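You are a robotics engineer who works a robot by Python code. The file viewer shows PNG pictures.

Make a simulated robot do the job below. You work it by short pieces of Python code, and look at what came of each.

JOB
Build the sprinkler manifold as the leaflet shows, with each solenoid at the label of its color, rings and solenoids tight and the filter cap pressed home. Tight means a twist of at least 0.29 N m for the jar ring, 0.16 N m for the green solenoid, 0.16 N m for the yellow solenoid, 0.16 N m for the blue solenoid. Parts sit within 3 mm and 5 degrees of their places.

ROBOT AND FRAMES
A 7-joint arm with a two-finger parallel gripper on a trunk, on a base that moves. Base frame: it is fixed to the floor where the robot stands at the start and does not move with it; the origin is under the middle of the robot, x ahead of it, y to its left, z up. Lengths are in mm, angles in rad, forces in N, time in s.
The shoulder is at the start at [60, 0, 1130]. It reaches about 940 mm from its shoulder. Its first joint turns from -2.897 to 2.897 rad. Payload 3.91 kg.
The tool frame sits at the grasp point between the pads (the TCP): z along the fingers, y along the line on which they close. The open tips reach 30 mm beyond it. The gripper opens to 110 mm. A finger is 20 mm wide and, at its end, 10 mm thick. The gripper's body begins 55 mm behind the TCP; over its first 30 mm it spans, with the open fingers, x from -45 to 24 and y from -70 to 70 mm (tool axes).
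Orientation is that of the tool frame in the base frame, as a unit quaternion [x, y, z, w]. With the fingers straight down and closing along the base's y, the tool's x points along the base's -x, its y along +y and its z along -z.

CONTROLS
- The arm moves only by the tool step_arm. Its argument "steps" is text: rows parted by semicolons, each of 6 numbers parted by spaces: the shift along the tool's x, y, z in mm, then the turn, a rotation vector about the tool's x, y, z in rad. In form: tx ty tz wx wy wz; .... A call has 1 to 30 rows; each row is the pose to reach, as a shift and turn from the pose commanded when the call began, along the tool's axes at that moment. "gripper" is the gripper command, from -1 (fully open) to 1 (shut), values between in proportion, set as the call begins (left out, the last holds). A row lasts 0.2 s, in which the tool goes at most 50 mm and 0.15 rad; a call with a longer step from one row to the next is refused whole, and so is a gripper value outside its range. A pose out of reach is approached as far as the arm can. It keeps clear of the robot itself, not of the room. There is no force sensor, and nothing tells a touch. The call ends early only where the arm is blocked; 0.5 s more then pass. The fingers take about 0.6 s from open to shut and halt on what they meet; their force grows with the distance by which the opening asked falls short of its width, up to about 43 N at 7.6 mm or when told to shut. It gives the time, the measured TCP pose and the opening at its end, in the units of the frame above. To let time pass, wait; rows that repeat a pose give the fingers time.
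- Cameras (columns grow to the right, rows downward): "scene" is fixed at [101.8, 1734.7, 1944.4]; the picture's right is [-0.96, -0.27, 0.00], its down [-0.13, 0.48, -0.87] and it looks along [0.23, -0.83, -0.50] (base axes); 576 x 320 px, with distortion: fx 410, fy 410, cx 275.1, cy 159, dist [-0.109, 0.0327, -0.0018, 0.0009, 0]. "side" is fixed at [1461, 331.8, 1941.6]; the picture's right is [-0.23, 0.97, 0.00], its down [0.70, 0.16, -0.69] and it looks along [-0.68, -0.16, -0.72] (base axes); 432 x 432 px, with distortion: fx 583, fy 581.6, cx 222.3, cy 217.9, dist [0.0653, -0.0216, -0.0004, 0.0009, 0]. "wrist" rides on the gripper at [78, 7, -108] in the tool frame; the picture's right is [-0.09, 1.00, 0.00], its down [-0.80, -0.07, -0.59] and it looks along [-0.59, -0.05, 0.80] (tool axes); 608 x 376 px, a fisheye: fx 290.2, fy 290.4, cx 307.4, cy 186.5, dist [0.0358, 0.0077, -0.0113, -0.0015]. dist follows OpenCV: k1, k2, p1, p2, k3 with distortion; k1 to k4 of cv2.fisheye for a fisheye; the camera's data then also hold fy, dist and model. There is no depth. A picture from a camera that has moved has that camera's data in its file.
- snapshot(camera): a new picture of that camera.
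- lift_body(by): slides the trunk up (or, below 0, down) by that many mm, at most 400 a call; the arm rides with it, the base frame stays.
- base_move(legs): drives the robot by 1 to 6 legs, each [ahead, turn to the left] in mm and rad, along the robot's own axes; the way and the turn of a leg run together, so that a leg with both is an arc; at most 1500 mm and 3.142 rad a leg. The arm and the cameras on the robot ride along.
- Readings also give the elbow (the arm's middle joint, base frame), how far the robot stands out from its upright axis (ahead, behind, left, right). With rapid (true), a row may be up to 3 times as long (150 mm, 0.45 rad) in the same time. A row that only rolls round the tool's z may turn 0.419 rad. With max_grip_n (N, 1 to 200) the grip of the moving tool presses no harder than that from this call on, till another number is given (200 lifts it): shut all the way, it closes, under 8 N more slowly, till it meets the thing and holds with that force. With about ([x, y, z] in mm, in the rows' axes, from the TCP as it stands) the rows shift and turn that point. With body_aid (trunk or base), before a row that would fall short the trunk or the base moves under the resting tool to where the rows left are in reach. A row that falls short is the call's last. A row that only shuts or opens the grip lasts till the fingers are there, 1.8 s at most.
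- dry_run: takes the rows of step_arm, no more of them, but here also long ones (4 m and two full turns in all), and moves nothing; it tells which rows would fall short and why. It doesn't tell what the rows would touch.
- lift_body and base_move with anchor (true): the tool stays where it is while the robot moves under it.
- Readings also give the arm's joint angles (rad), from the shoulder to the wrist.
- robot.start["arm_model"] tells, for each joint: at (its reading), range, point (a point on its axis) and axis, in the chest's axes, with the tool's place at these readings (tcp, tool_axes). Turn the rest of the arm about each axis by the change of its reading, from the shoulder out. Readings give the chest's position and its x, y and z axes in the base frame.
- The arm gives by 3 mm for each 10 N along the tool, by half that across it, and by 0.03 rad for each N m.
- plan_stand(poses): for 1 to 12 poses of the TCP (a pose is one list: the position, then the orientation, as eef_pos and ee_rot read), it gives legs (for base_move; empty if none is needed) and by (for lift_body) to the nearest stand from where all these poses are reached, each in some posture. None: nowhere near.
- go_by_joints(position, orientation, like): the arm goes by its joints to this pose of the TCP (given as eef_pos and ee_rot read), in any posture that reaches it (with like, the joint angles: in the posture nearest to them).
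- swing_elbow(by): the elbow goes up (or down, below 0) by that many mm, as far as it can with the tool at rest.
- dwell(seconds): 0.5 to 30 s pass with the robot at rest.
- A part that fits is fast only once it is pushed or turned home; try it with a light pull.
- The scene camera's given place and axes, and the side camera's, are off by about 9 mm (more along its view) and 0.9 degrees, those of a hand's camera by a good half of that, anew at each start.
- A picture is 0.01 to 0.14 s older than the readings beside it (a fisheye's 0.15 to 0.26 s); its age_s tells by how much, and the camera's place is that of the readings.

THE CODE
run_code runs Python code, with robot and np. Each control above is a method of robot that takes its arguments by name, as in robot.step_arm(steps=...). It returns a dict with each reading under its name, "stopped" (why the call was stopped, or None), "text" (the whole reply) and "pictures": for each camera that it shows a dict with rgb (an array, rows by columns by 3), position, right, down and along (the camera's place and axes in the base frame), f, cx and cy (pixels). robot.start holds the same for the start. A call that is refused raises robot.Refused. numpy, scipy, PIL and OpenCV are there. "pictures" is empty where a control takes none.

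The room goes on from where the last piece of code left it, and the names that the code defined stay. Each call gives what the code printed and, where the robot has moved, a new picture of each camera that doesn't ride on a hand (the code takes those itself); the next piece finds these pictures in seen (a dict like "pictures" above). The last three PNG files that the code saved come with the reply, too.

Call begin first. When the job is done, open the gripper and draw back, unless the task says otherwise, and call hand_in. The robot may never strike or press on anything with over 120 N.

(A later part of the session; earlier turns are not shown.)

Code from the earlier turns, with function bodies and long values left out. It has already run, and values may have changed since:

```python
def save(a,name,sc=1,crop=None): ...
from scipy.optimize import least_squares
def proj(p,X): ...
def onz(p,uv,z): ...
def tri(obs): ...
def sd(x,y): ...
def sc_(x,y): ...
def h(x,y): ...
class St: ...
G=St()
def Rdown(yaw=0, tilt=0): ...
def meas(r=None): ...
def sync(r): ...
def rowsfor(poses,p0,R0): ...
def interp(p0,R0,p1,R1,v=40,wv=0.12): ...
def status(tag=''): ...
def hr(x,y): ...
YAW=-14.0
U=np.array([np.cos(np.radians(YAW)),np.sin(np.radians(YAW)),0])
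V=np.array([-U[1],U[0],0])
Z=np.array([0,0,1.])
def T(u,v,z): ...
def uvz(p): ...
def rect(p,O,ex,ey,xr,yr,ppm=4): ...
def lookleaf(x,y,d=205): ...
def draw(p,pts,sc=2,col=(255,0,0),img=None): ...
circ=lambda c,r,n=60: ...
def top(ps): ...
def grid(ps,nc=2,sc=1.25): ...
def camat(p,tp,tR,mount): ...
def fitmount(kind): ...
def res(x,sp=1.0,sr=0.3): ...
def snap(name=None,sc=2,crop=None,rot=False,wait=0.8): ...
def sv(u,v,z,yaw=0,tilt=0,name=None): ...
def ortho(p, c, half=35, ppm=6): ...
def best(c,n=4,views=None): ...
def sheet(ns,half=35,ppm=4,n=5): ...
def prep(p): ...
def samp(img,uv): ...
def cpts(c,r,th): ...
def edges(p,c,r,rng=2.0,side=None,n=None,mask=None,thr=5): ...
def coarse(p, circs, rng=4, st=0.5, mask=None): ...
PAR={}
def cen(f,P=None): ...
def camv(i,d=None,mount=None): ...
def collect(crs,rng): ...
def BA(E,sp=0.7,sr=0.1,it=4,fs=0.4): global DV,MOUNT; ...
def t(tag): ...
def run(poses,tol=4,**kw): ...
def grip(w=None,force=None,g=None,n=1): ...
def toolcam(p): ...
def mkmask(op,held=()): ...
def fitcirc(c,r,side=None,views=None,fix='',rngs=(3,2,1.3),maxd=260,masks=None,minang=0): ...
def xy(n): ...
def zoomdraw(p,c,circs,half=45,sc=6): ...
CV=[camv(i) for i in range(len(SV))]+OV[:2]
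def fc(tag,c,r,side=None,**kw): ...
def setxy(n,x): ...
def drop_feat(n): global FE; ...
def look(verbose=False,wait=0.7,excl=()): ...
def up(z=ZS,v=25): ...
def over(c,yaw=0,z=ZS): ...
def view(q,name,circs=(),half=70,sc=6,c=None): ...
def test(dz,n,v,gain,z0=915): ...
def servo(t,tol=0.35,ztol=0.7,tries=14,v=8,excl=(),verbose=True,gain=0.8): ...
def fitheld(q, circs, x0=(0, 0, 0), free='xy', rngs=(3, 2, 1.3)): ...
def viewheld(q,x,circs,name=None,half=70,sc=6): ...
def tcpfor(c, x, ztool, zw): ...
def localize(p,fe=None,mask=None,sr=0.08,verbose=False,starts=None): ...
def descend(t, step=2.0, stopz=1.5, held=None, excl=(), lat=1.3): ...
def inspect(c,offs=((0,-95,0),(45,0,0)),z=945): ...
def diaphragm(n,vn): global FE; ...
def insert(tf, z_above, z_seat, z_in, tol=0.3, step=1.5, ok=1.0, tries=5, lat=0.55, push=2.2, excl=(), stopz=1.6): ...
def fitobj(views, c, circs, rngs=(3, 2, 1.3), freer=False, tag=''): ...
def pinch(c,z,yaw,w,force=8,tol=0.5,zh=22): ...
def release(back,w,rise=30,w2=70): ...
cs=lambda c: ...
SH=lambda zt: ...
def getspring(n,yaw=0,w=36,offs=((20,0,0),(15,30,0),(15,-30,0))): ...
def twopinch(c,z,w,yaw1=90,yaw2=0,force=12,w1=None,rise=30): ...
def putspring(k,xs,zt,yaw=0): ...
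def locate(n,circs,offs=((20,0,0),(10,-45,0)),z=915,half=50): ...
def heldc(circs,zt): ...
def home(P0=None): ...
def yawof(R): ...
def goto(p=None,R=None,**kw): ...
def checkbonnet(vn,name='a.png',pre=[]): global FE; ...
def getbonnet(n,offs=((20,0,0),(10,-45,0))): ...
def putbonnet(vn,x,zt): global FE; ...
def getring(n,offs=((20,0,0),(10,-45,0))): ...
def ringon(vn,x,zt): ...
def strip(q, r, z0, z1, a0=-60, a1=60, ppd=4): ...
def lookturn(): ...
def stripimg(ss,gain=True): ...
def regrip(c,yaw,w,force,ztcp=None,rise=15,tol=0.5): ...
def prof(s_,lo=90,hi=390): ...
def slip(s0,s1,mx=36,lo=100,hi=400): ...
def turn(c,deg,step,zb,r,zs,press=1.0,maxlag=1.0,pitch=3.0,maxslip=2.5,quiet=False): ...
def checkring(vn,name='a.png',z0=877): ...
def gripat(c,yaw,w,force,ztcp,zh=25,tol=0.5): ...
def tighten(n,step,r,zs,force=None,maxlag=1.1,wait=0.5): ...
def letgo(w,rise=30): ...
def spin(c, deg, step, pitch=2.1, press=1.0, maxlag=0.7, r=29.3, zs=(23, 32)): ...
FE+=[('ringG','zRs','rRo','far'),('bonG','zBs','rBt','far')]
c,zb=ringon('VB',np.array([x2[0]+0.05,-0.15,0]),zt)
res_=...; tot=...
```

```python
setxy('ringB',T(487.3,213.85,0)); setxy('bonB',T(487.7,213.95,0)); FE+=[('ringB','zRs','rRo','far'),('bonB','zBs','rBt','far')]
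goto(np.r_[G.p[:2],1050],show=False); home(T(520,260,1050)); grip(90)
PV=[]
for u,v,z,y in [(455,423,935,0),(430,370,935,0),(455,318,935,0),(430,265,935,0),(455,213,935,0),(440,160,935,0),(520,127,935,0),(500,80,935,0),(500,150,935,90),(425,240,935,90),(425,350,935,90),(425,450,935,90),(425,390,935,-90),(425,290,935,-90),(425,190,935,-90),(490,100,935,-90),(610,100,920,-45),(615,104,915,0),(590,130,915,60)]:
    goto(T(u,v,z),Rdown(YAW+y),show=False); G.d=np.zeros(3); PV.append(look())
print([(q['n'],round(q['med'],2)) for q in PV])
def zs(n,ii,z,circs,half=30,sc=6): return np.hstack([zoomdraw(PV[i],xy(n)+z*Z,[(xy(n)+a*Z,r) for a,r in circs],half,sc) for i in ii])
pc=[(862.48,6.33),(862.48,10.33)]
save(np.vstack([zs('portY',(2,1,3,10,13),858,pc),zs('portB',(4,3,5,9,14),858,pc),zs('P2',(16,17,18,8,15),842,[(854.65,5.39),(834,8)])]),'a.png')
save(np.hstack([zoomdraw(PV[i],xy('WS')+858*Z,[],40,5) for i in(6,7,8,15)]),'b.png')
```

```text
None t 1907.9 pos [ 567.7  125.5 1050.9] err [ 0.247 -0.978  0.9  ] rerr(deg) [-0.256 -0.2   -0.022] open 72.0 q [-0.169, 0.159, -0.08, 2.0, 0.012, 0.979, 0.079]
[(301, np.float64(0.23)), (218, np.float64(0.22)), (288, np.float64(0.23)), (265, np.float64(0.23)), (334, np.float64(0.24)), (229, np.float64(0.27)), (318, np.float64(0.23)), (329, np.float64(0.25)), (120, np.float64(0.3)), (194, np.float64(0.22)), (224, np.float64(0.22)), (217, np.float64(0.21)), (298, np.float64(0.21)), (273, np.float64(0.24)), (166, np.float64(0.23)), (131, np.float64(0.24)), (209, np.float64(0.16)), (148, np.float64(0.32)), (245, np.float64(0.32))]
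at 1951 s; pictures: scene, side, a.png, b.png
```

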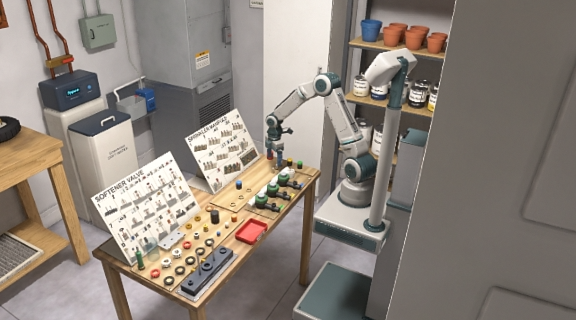

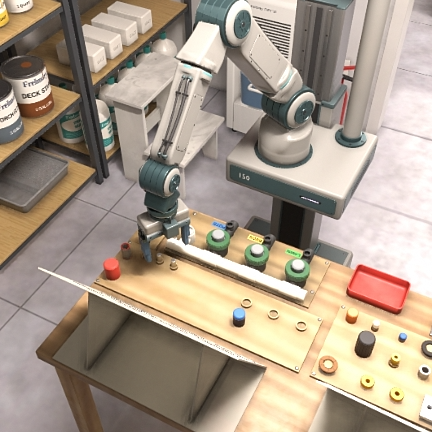

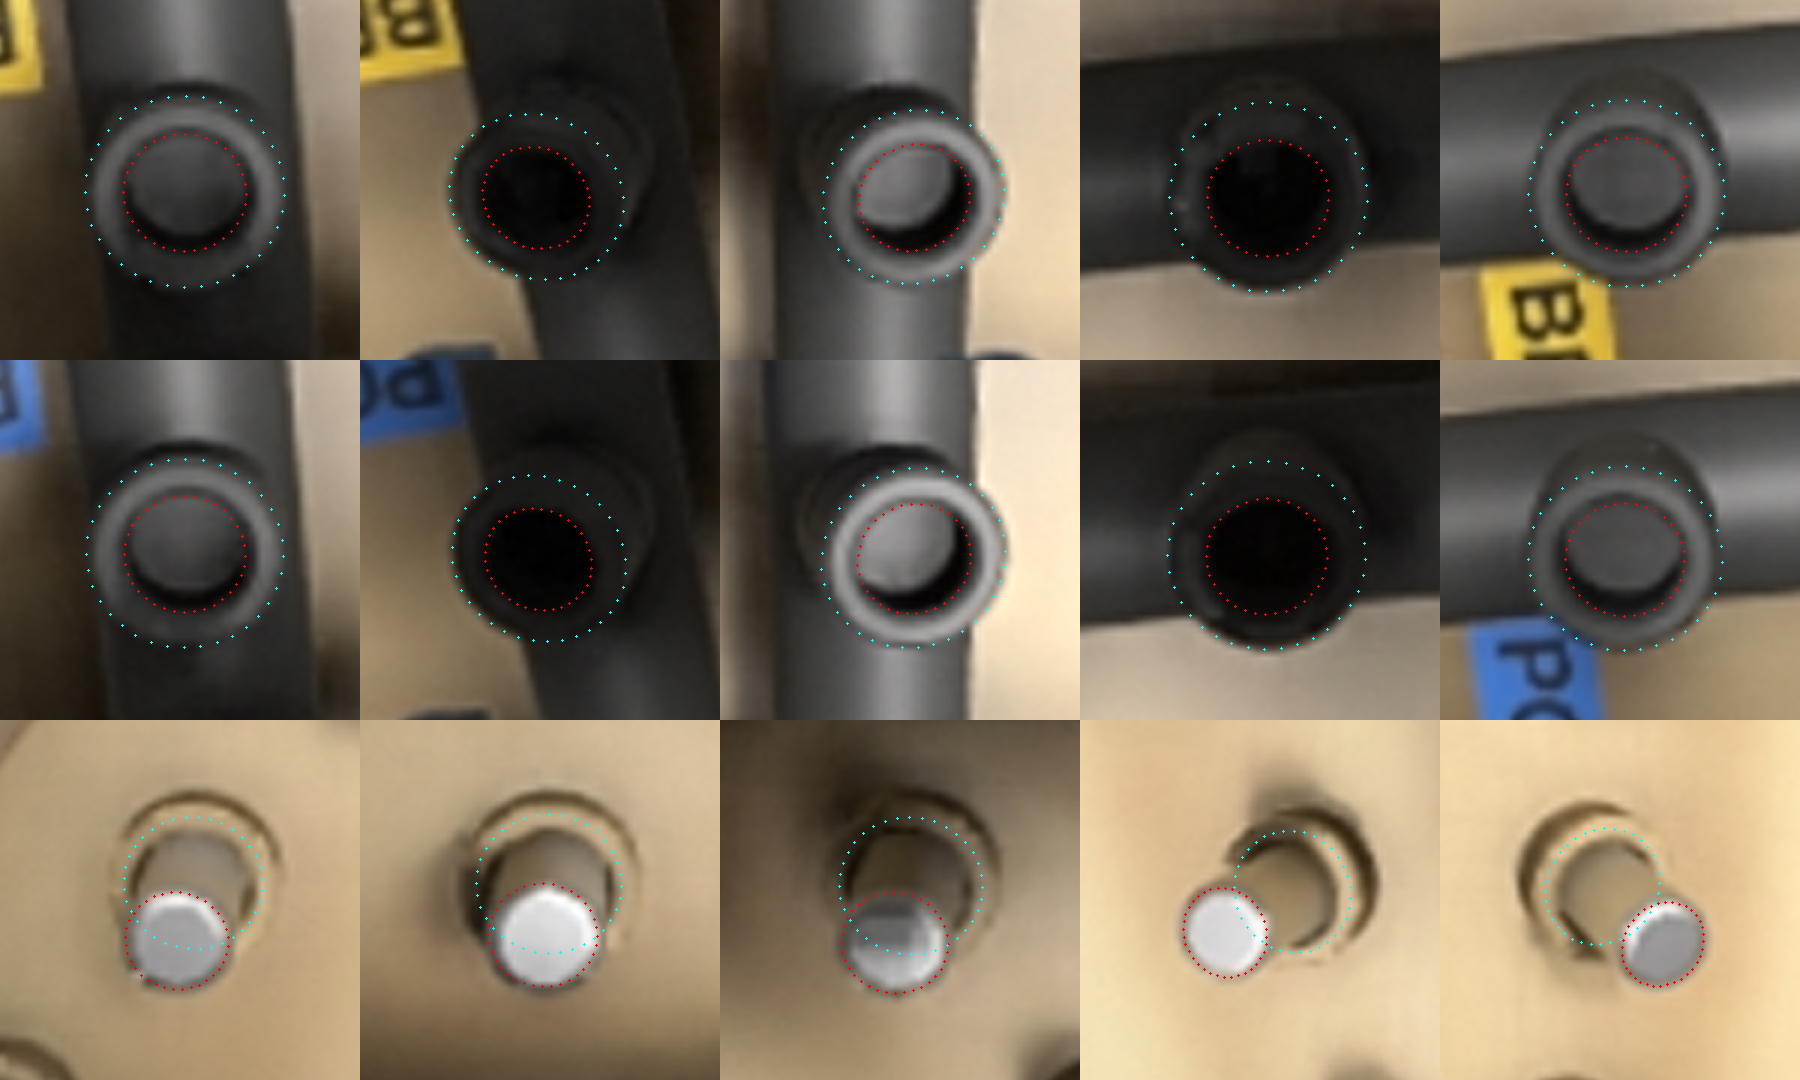

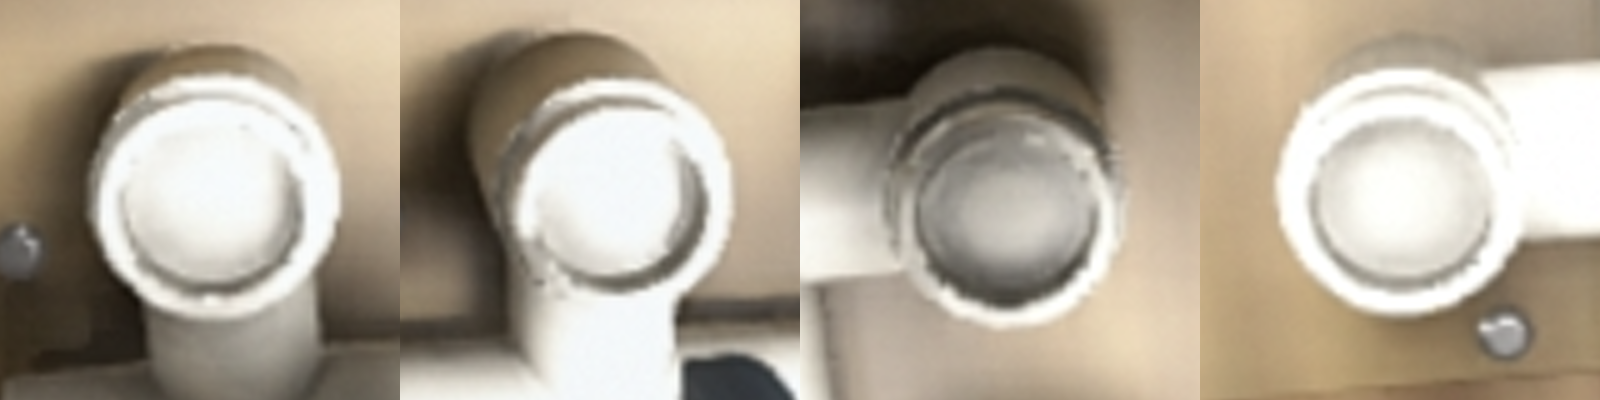

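```python
class Rect:
    def __init__(s,a,b,ang=0.0125): s.a,s.b,s.ang=a,b,ang
    def __add__(s,d): return Rect(s.a+d,s.b+d,s.ang)
    def __sub__(s,d): return s+(-d)
    def __mul__(s,k): return 48
    def pts(s,th):
        t=(np.asarray(th)+0.02)%(2*np.pi)/(2*np.pi); e1=U*np.cos(s.ang)+V*np.sin(s.ang); e2=np.cross(Z,e1); out=np.zeros((len(t),3))
        for lo,hi,k in((0,1/3,0),(1/3,.5,1),(.5,5/6,2),(5/6,1.01,3)):
            m=(t>=lo)&(t<hi); w=((t[m]-lo)/(hi-lo)*2-1)[:,None]
            out[m]=[s.a*e1+w*16.5*e2,s.b*e2-w*5*e1,-s.a*e1-w*16.5*e2,-s.b*e2+w*5*e1][k]
        return out
def cpts(c,r,th):
    if isinstance(r,Rect): return np.asarray(c)+r.pts(th)
    return np.asarray(c)+r*np.c_[np.cos(th),np.sin(th),np.zeros(len(th))]
for n in('portB','portY','portG'): print(n,uvz(xy(n)))
AV=PV+CV[:31]
def fitlabel(c):
    x=np.r_[c,7.5,19.5]
    for rng in(4,3,2,1.3):
        Es=[(p,edges(p,x[:3],Rect(x[3],x[4]),rng,None,mask=p.get('mask'))) for p in AV if np.linalg.norm(p['position']-x[:3])<260]; Es=[e for e in Es if e[1] is not None]
        o=least_squares(lambda y:np.concatenate([((proj(p,cpts(y[:3],Rect(y[3],y[4]),e[0]))-e[1])*e[2]).sum(1)*np.sqrt(e[3]) for p,e in Es]),x,loss='cauchy',f_scale=rng/4); x=o.x
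    print(uvz(x[:3]),x[3:],np.median(np.abs(o.fun)),len(o.fun)); return x
l0=onz(CV[8],((311+.5)/1.25-.5,(15+.5)/1.25-.5),826.5); print(uvz(l0))
e2=T(-0.0125,1,0); LB_=[fitlabel(l0+105*k*e2) for k in(-1,0,1)]
for n in('P1','P2','P3'):
    fc(n+' collar',xy(n)+833*Z,9.3,'near',views=PV[15:]+PV[6:9],masks=[q['mask'] for q in PV[15:]+PV[6:9]],rngs=(2,1.3)); print(uvz(xy(n)))
WSV=[q for q in AV if np.linalg.norm(q['position']-(xy('WS')+860*Z))<260]; WM=[q.get('mask') for q in WSV]
w1=fc('WS top outer',T(488.45,126.8,865),14.2,'far',views=WSV,masks=WM,rngs=(2,1.5,1.2))
w2=fc('WS top inner',T(488.45,126.8,865),11.8,'far',views=WSV,masks=WM,rngs=(2,1.5,1.2))
w3=fc('WS shoulder',T(488.45,126.8,857),16.5,'near',views=WSV,masks=WM,rngs=(2,1.5,1.2))
w4=fc('WS bottom',T(488.45,126.8,826.5),16.5,'near',views=WSV,masks=WM,rngs=(2,1.5,1.2))
cc=[(w[:3],w[3]) for w in(w1,w2,w3,w4)]
save(np.vstack([np.hstack([zoomdraw(p,xy('WS')+850*Z,cc,40,7) for p in pp]) for pp in((CV[30],CV[24],CV[8]),(PV[7],PV[8],PV[15]))]),'a.png')
```

```text
portB [422.583 212.891   0.   ]
portY [420.947 317.97    0.   ]
portG [419.781 422.819   0.   ]
[408.711 280.009 826.5  ]
[409.761 174.958 826.128] [ 6.234 20.293] 0.18711762874245538 372
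[408.579 279.751 826.257] [ 6.217 20.111] 0.19159900395840695 466
[407.209 384.902 826.058] [ 6.048 17.178] 0.1522592103967767 422
P1 collar [587.893  64.288 833.086] r 9.23 med 0.15 n 66
[587.998  64.029   0.   ]
P2 collar [587.475 104.149 834.44 ] r 9.75 med 0.28 n 103
[587.296 104.13    0.   ]
P3 collar [587.496 143.959 833.315] r 9.68 med 0.22 n 99
[587.05  143.888   0.   ]
WS top outer [487.891 126.975 862.991] r 12.94 med 0.42 n 278
WS top inner [487.94  126.951 863.045] r 12.89 med 0.41 n 275
WS shoulder [488.308 128.943 855.21 ] r 16.44 med 0.23 n 380
WS bottom [488.5   128.851 826.284] r 16.58 med 0.18 n 235
at 1951 s; pictures: a.png
```

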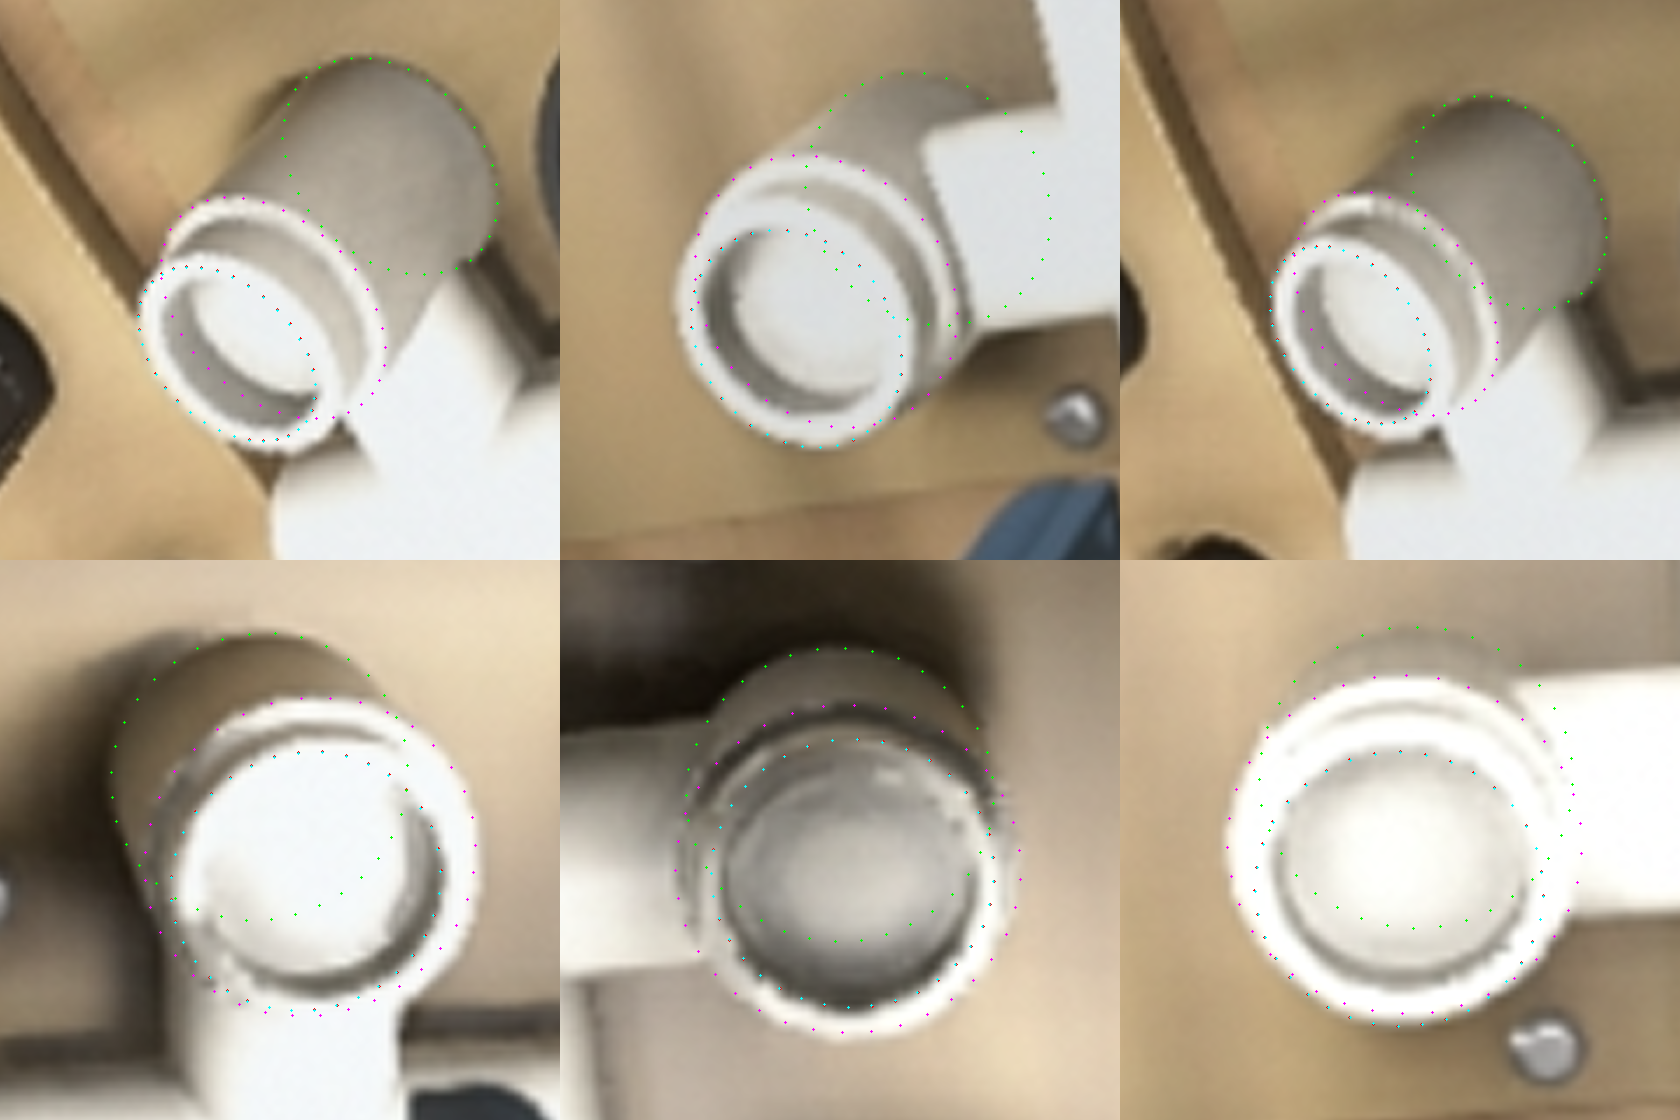

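```python
setxy('WS',T(488.45,128.85,0))
w1=fc('WS top outer',xy('WS')+864.5*Z,14.3,'far',views=WSV,masks=WM,rngs=(1.5,1.2),fix='xy')
w2=fc('WS top inner',xy('WS')+864.5*Z,11.6,'far',views=WSV,masks=WM,rngs=(1.5,1.2),fix='xy')
PAR.update(zWs=855.2,rWs=16.45,zW0=826.3,rW0=16.58,zL=826.15,zPc=833.6,rPc=9.55)
FE+=[('WS','zWs','rWs','near'),('WS','zW0','rW0','near')]
for k,x in zip('BYG',LB_): setxy('L'+k,x); PAR['rL'+k]=Rect(x[3],x[4]); FE+=[('L'+k,'zL','rL'+k,None)]
for k,p_ in zip('123',[(587.9,64.25),(587.45,104.15),(587.4,143.95)]): setxy('K'+k,T(*p_,0)); FE+=[('K'+k,'zPc','rPc','near')]
for q in PV[:6]+PV[9:15]:
    a=localize(q,FE,q['mask']); print(uvz(a['d'][:3]-q['d'][:3]),a['n'],round(a['med'],2),a['sd'].round(2))
PL=[(PAR['zP'],PAR['rP'],None)]
def getplunger(n):
    c,a=locate(n,PL,((20,0,0),(15,30,0)),z=912,half=30)
    qa,qb,op=pinch(c,872,0,26,force=12,zh=24,tol=0.45)
    zt=qb['true'][2]; H=heldc(PL,zt); G.held=[(6.3,zt-856,zt-826)]
    print('expected x',(qb['true']-c)@U,'before grip',(qa['true']-c)@U)
    goto(G.p+35*Z,v=5,show=False); q2=look()
    H2=[(zt-854.65,5.5,'far'),(zt-827.6,6,'near')]
    x2=fitheld(q2,H2,rngs=(2,1.5,1.2))
    save(np.hstack([viewheld(q_,x2,H2,half=35,sc=8) for q_ in(qa,qb,q2)]),'a.png')
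    return zt,x2,qb,q2
goto(R=Rdown(YAW),show=False); grip(60)
zt,x2,qb,q2=getplunger('P2')
```

```text
WS top outer [488.45 128.85 863.12] r 14.53 med 0.23 n 299
WS top inner [488.45  128.85  862.304] r 11.54 med 0.21 n 289
[-0.055 -0.022  0.054] 382 0.21 [0.14 0.1  0.16]
[-0.018  0.003  0.002] 304 0.22 [0.14 0.11 0.16]
[-0.008 -0.016  0.023] 440 0.21 [0.1  0.1  0.08]
[-0.039 -0.055 -0.066] 420 0.2 [0.11 0.12 0.12]
[-0.013 -0.025  0.087] 495 0.23 [0.11 0.09 0.1 ]
[-0.035 -0.118  0.104] 361 0.26 [0.13 0.13 0.14]
[ 0.006 -0.013  0.008] 281 0.22 [0.12 0.11 0.14]
[-0.022 -0.     0.033] 293 0.21 [0.11 0.11 0.14]
[ 0.071  0.04  -0.149] 248 0.2 [0.13 0.13 0.21]
[ 0.043 -0.049 -0.136] 364 0.2 [0.1  0.11 0.14]
[ 0.107 -0.133 -0.231] 337 0.24 [0.09 0.12 0.13]
[ 0.251 -0.179 -0.529] 242 0.25 [0.11 0.13 0.18]
P2 at [587.999 104.727] dr 0.00 med 0.32 n 35
  was [587.296 104.13 ]
servo [587.999 104.727 872.   ] err [-0.059  0.13   0.196] tries 3 n 146 med 0.31
opening 10.8 tcp [588.01  104.901 871.862] moved [ 0.07   0.044 -0.334] sd [0.09 0.1  0.15]
expected x 0.011449143415952774 before grip -0.05896830460127975
held [0.778 0.171 0.   ] med 0.25 n 8
at 1971 s; pictures: scene, side, a.png
```

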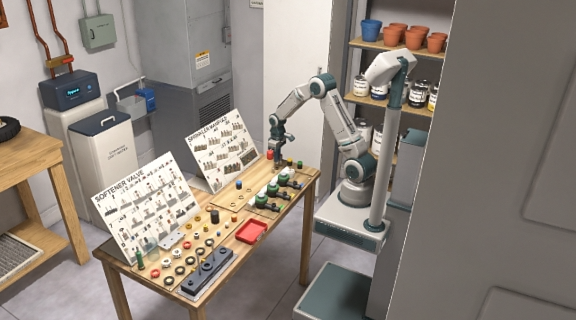

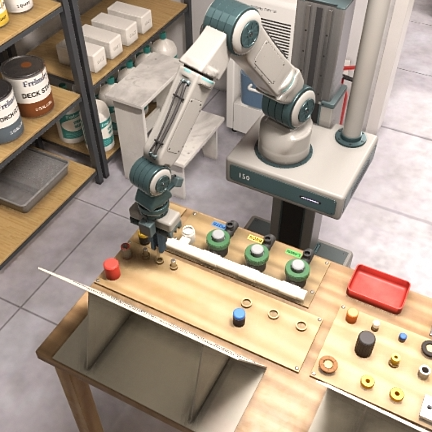

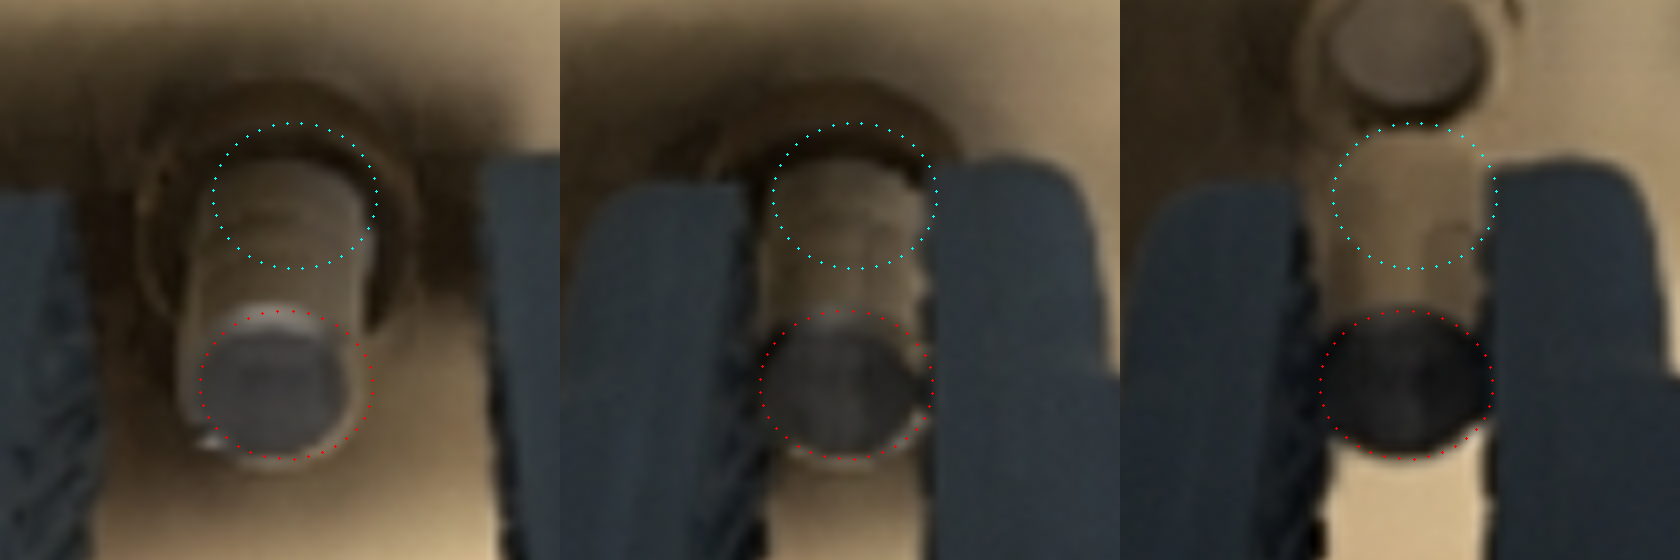

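```python
def putplunger(k,x,zt,zseat=854,ok=3.5):
    zb=zt-826.9; c=xy('port'+k); over(c); goto(np.r_[c[:2],895+zb],v=20,show=False); q0=look()
    fitobj([q0],c,[(862.48,10.33,'near')],tag='port',rngs=(1.5,1.2)) if False else None
    a0=view(q0,None,[(c+862.5*Z,6.33),(c+862.5*Z,10.33)],half=45,sc=6,c=c+885*Z)
    tf=lambda z:tcpfor(c,x,zb,z)
    q,z,ok=insert(tf,865.2,zseat,862.0,ok=ok,step=1.5,lat=0.55,tries=4,stopz=1.3,excl=('port'+k,)); print(z,ok)
    a=view(q,None,[(c+862.5*Z,6.33),(c+862.5*Z,10.33)],half=45,sc=6); save(np.hstack([a0,a]),'a.png')
    return ok,z,c
ok,z,c=putplunger('Y',np.array([0.7,-0.15,0]),zt)
```

```text
servo [421.647 318.12  910.162] err [ 0.594 -0.047  0.02 ] tries 14 n 295 med 0.19
  z 864.04 exy [-0.21 -0.41] lag 0.32 med 0.20
  z 861.93 exy [-0.21 -0.25] lag -0.29 med 0.16
  z 860.80 exy [-0.19 -0.15] lag 0.07 med 0.15
  z 859.66 exy [-0.17 -0.05] lag 0.44 med 0.19
  z 857.88 exy [-0.38 -0.14] lag 0.16 med 0.18
  z 856.70 exy [-0.42 -0.03] lag 0.48 med 0.17
  z 854.55 exy [-0.46 -0.11] lag -0.17 med 0.18
  z 853.27 exy [-0.47 -0.07] lag 0.05 med 0.18
  z 852.46 exy [-0.5  -0.09] lag 0.66 med 0.19
852.4585835838532 True
at 2003 s; pictures: scene, side, a.png
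```

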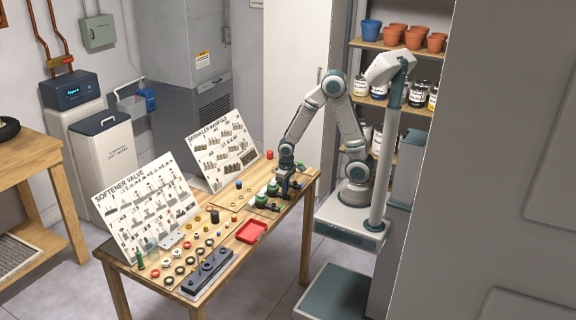

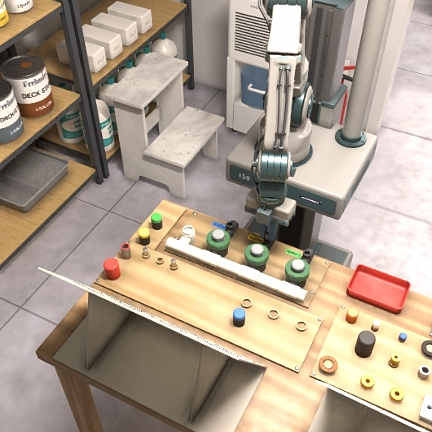

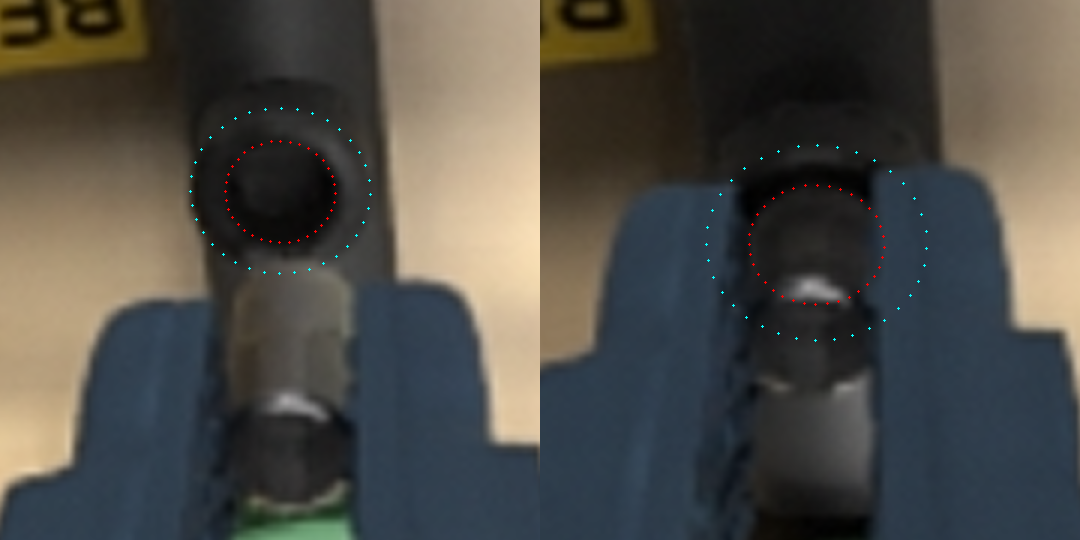

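```python
zb=zt-826.9
q=descend(tcpfor(c,[0.7,-0.15,0],zb,849.5),step=1.0,stopz=1.5,excl=('portY',)); print(q['true'][2]-zb)
```

```text
z 897.35 exy [-0.46  -0.127] lag 0.93 rot [ 0.076 -0.009 -0.016] med 0.19
  z 897.28 exy [-0.435 -0.087] lag 1.86 rot [ 0.071 -0.015 -0.017] med 0.18
  contact
852.3220735275615
at 2006 s; pictures: scene, side
```

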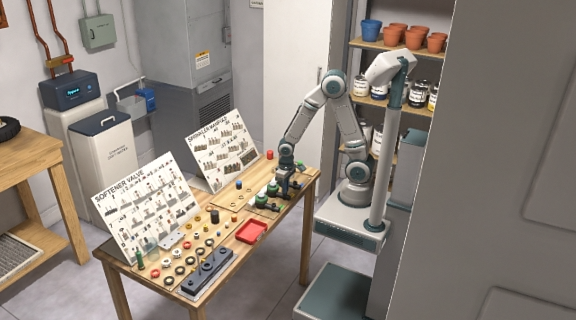

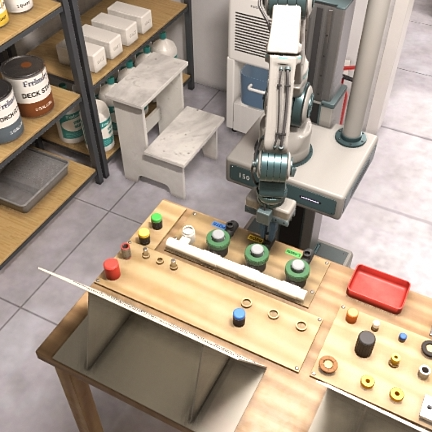

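```python
def checkplunger(k,name='b.png'):
    global FE
    c=xy('port'+k); FE=[f for f in FE if not(f[0]=='port'+k and f[2]=='rpi')]
    qs=inspect(c,((0,-60,0),(40,0,0),(0,60,0)),z=945); ms=[q['mask'] for q in qs]
    xt=fc('plunger top',c+880*Z,5.5,None,views=qs,masks=ms,fix='r',rngs=(2.5,2,1.3)); print(uvz(c))
    save(np.hstack([view(q,None,[(xt[:3],5.5),(c+862.5*Z,10.33)],half=35,sc=7,c=c+868*Z) for q in qs]),name); return xt
release(1.6,22); xtY=checkplunger('Y')
def getplunger(n):
    c0_=xy(n); c,a=locate(n,PL,((20,0,0),(15,30,0)),z=912,half=30)
    if np.linalg.norm(c-c0_)<1.5: c=c0_
    qa,qb,op=pinch(c,872,0,26,force=12,zh=24,tol=0.45); assert 9.5<op<12.5
    zt=qb['true'][2]; G.held=[(6.3,zt-856,zt-826)]
    xe=(qb['true']-c)@U; print('expected x',xe,'before grip',(qa['true']-c)@U)
    goto(G.p+35*Z,v=5,show=False); q2=look()
    H2=[(zt-854.65,5.5,'far'),(zt-827.6,6,'near')]
    x2=fitheld(q2,H2,(xe,-.15,0),free='x',rngs=(2,1.5,1.2))
    save(np.hstack([viewheld(q_,x2,H2,half=35,sc=8) for q_ in(qa,qb,q2)]),'a.png')
    return zt,x2,qb,q2
zt,x2,qb,q2=getplunger('P3')
```

```text
plunger top [420.438 317.455 879.575] r 5.50 med 0.27 n 54
[420.947 317.97    0.   ]
P3 at [587.78  144.458] dr 0.00 med 0.43 n 37
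  was [587.05  143.888]
servo [587.05  143.888 872.   ] err [-0.155  0.367 -0.198] tries 4 n 279 med 0.30
opening 10.8 tcp [587.1   144.314 871.706] moved [ 0.205  0.059 -0.096] sd [0.08 0.14 0.09]
expected x 0.050091497940356104 before grip -0.1545382771864493
held [-0.123 -0.15   0.   ] med 0.31 n 7
at 2035 s; pictures: scene, side, b.png, a.png
```

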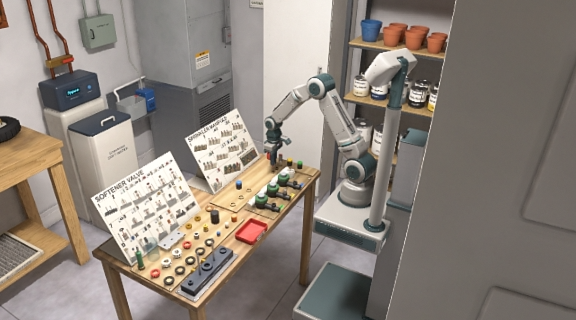

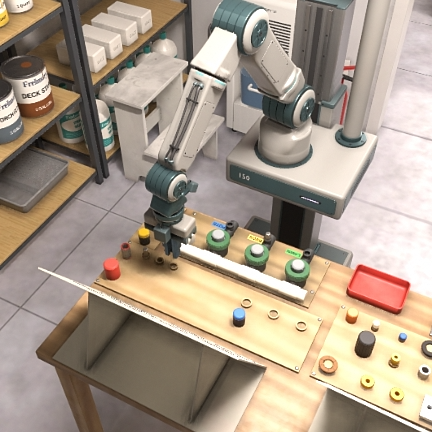

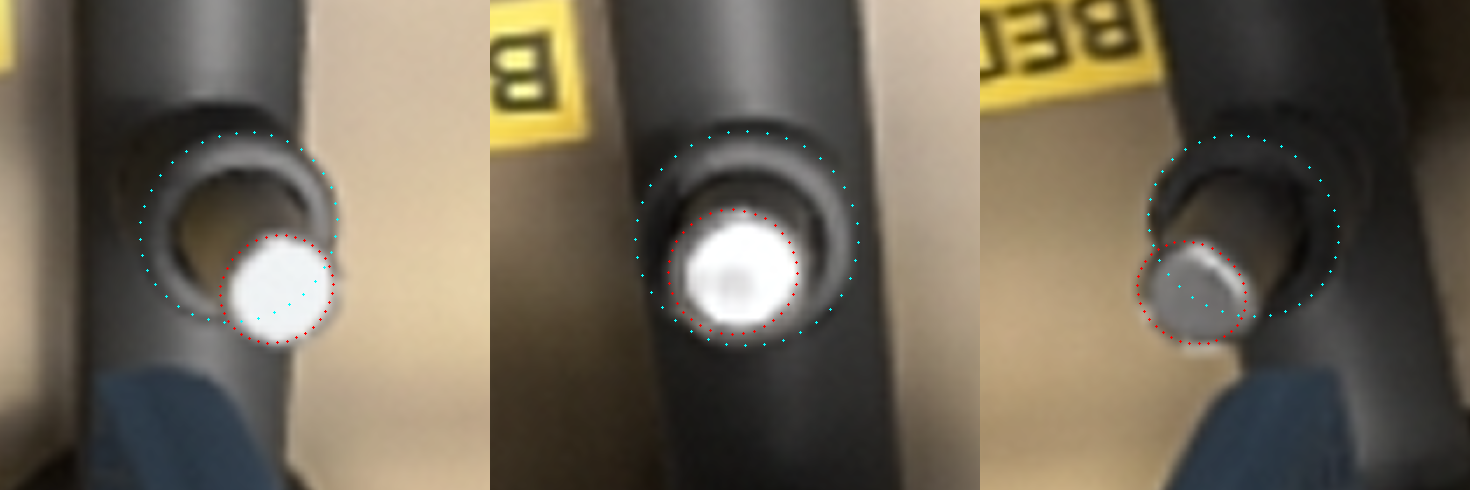

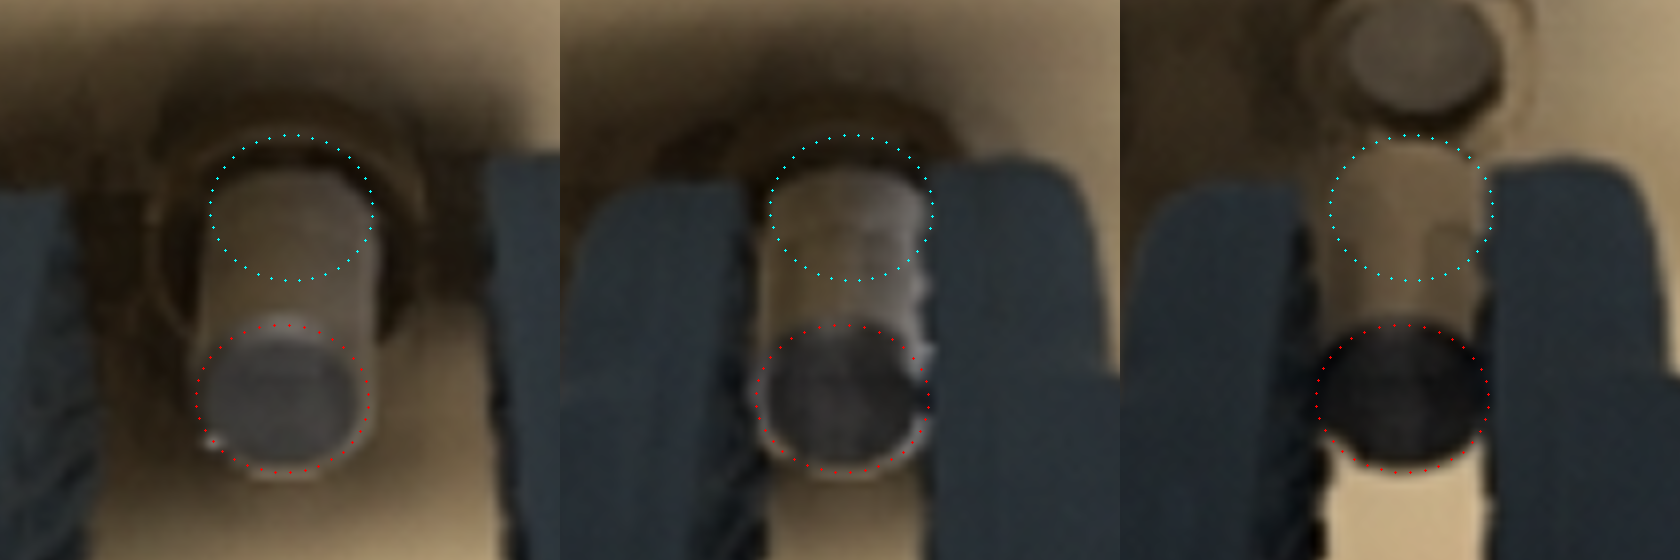

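```python
ok,z,c=putplunger('G',np.array([-0.05,-0.15,0]),zt,zseat=852.3,ok=1.0)
assert ok
release(1.6,22); xtG=checkplunger('G')
zt,x2,qb,q2=getplunger('P1')
```

```text
servo [419.731 422.969 910.006] err [-0.151 -0.111 -0.422] tries 2 n 167 med 0.22
  z 863.60 exy [-0.11 -0.05] lag 0.32 med 0.22
  z 862.42 exy [-0.07  0.04] lag 0.64 med 0.20
  z 860.43 exy [0.45 0.35] lag 0.15 med 0.19
  z 859.40 exy [0.29 0.48] lag 0.62 med 0.19
  z 858.45 exy [0.38 0.48] lag 1.17 med 0.22
  z 857.16 exy [0.33 0.52] lag 1.38 med 0.19
  z 855.07 exy [0.55 0.16] lag 0.79 med 0.21
  z 853.67 exy [0.49 0.32] lag 0.89 med 0.20
  z 852.73 exy [0.45 0.36] lag 1.46 med 0.19
852.734757741781 True
plunger top [419.897 422.542 878.616] r 5.50 med 0.31 n 46
[419.781 422.819   0.   ]
P1 at [588.331  64.392] dr 0.00 med 0.49 n 37
  was [587.998  64.029]
servo [587.998  64.029 872.   ] err [ 0.021  0.065 -0.048] tries 2 n 103 med 0.25
opening 11.0 tcp [588.228  64.126 872.681] moved [0.209 0.032 0.729] sd [0.08 0.1  0.17]
expected x 0.23049289632476208 before grip 0.02121084670241781
held [-0.194 -0.15   0.   ] med 0.20 n 7
at 2083 s; pictures: scene, side, b.png, a.png
```

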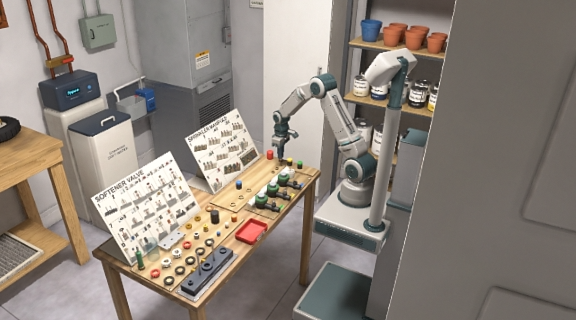

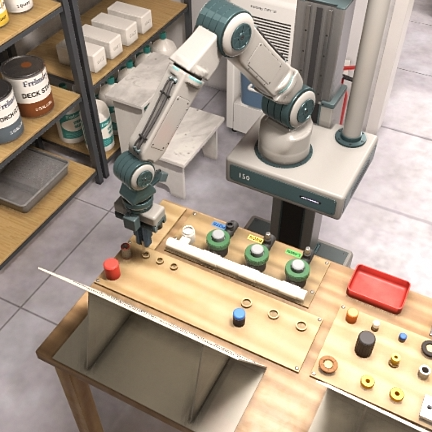

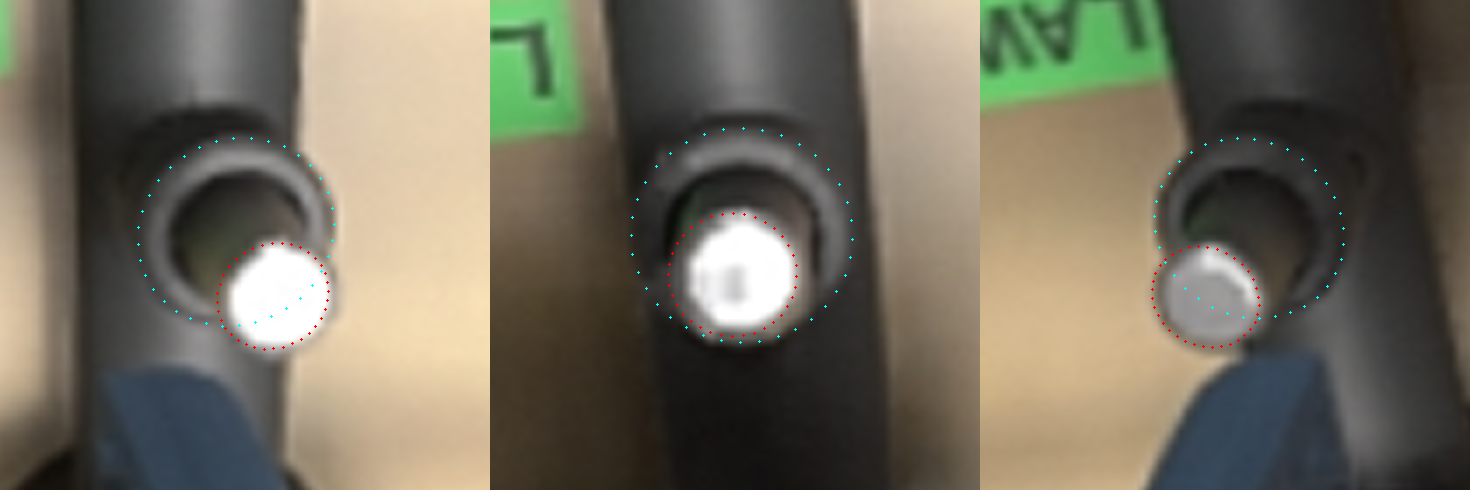

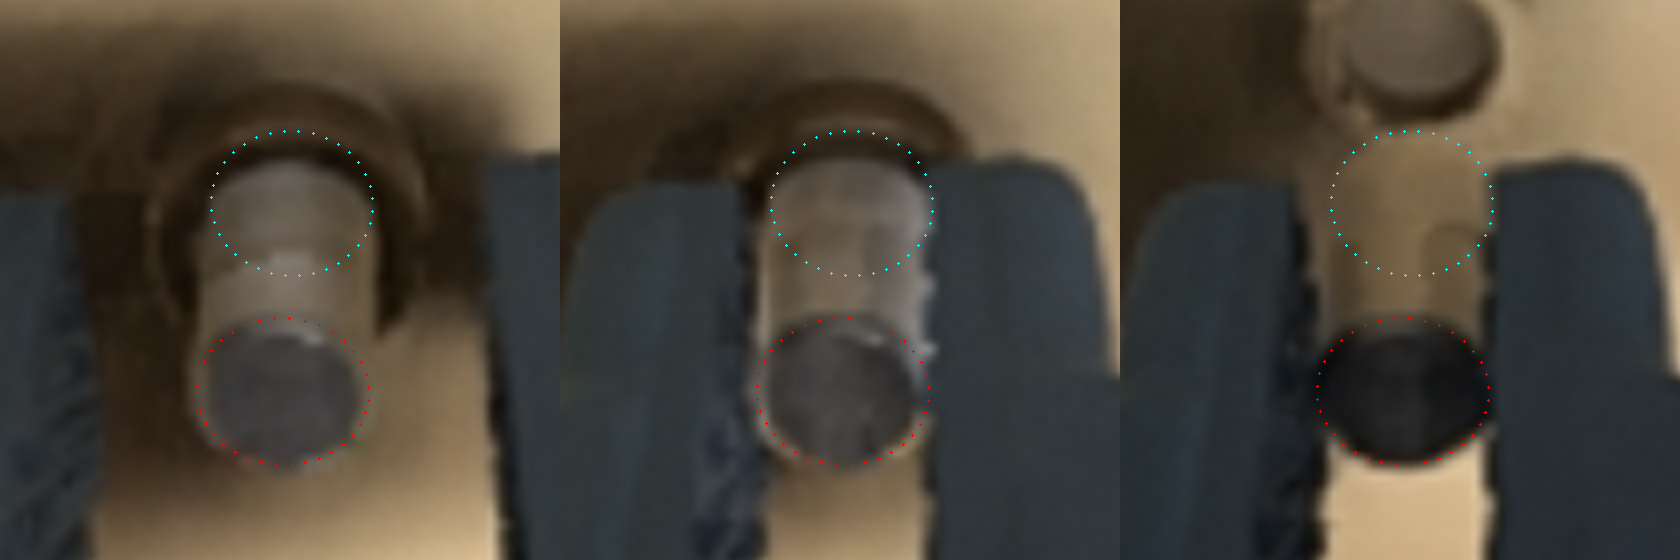

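```python
ok,z,c=putplunger('B',np.array([0.0,-0.15,0]),zt,zseat=852.3,ok=1.0)
assert ok
release(1.6,22); xtB=checkplunger('B')
SOL=[(PAR['zS'],PAR['rS'],'far'),(PAR['zS0'],PAR['rS0'],'near')]
def getsol(n,offs=((20,0,0),(15,35,0)),zg=875):
    c0_=xy(n); c,a=locate(n,SOL,offs,z=925,half=45)
    qa,qb,op=pinch(c,zg,0,42,force=15,zh=30,tol=0.45); assert 24<op<29
    zt=qb['true'][2]; G.held=[(14.3,zt-865,zt-826)]; H=heldc(SOL,zt)
    xe=(qb['true']-c)@U; print('expected x',xe,'before grip',(qa['true']-c)@U); fitheld(qa,heldc(SOL,qa['true'][2]),rngs=(2,1.5,1.2)); x1=fitheld(qb,H,rngs=(2,1.5,1.2))
    goto(G.p+45*Z,v=6,show=False); q2=look()
    x2=fitheld(q2,H,x1,rngs=(1.5,1.2)); fitheld(q2,H[:1],x2,free='x',rngs=(1.5,1.2)); fitheld(q2,H[1:],x2,free='x',rngs=(1.5,1.2))
    save(np.hstack([a]+[viewheld(q_,x2,H,half=45,sc=5) for q_ in(qb,q2)]),'a.png')
    return zt,x2
zt,x2=getsol('SY')
```

```text
servo [422.583 213.041 910.981] err [ 0.01   0.129 -0.699] tries 8 n 306 med 0.24
  z 863.28 exy [0.1  0.19] lag 0.28 med 0.25
  z 861.59 exy [0.17 0.29] lag 0.09 med 0.24
  z 860.38 exy [0.28 0.33] lag 0.38 med 0.23
  z 858.72 exy [-0.03  0.22] lag 0.22 med 0.25
  z 857.06 exy [0.24 0.32] lag 0.06 med 0.25
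  z 854.95 exy [0.23 0.43] lag -0.55 med 0.29
  z 853.82 exy [0.35 0.42] lag -0.18 med 0.25
  z 852.57 exy [-0.41  0.12] lag 0.07 med 0.30
  z 851.42 exy [ 0.02 -0.11] lag 0.42 med 0.25
  z 851.40 exy [ 0.01 -0.12] lag 1.30 med 0.27
851.3962858383071 True
plunger top [422.411 212.181 879.523] r 5.50 med 0.38 n 46
[422.583 212.891   0.   ]
SY at [548.461  34.659] dr 0.00 med 0.20 n 101
  was [548.499  34.671]
servo [548.461  34.659 875.   ] err [-0.3    0.238 -0.019] tries 2 n 149 med 0.35
opening 27.7 tcp [548.357  34.889 875.252] moved [ 0.197 -0.008  0.271] sd [0.08 0.08 0.19]
expected x -0.1036244316062326 before grip -0.30015680377782716
held [-0.001 -0.456  0.   ] med 0.16 n 49
held [ 0.169 -0.272  0.   ] med 0.18 n 32
held [ 0.197 -0.325  0.   ] med 0.19 n 35
held [ 0.369 -0.325  0.   ] med 0.17 n 15
held [ 0.052 -0.325  0.   ] med 0.11 n 20
at 2136 s; pictures: scene, side, b.png, a.png
```

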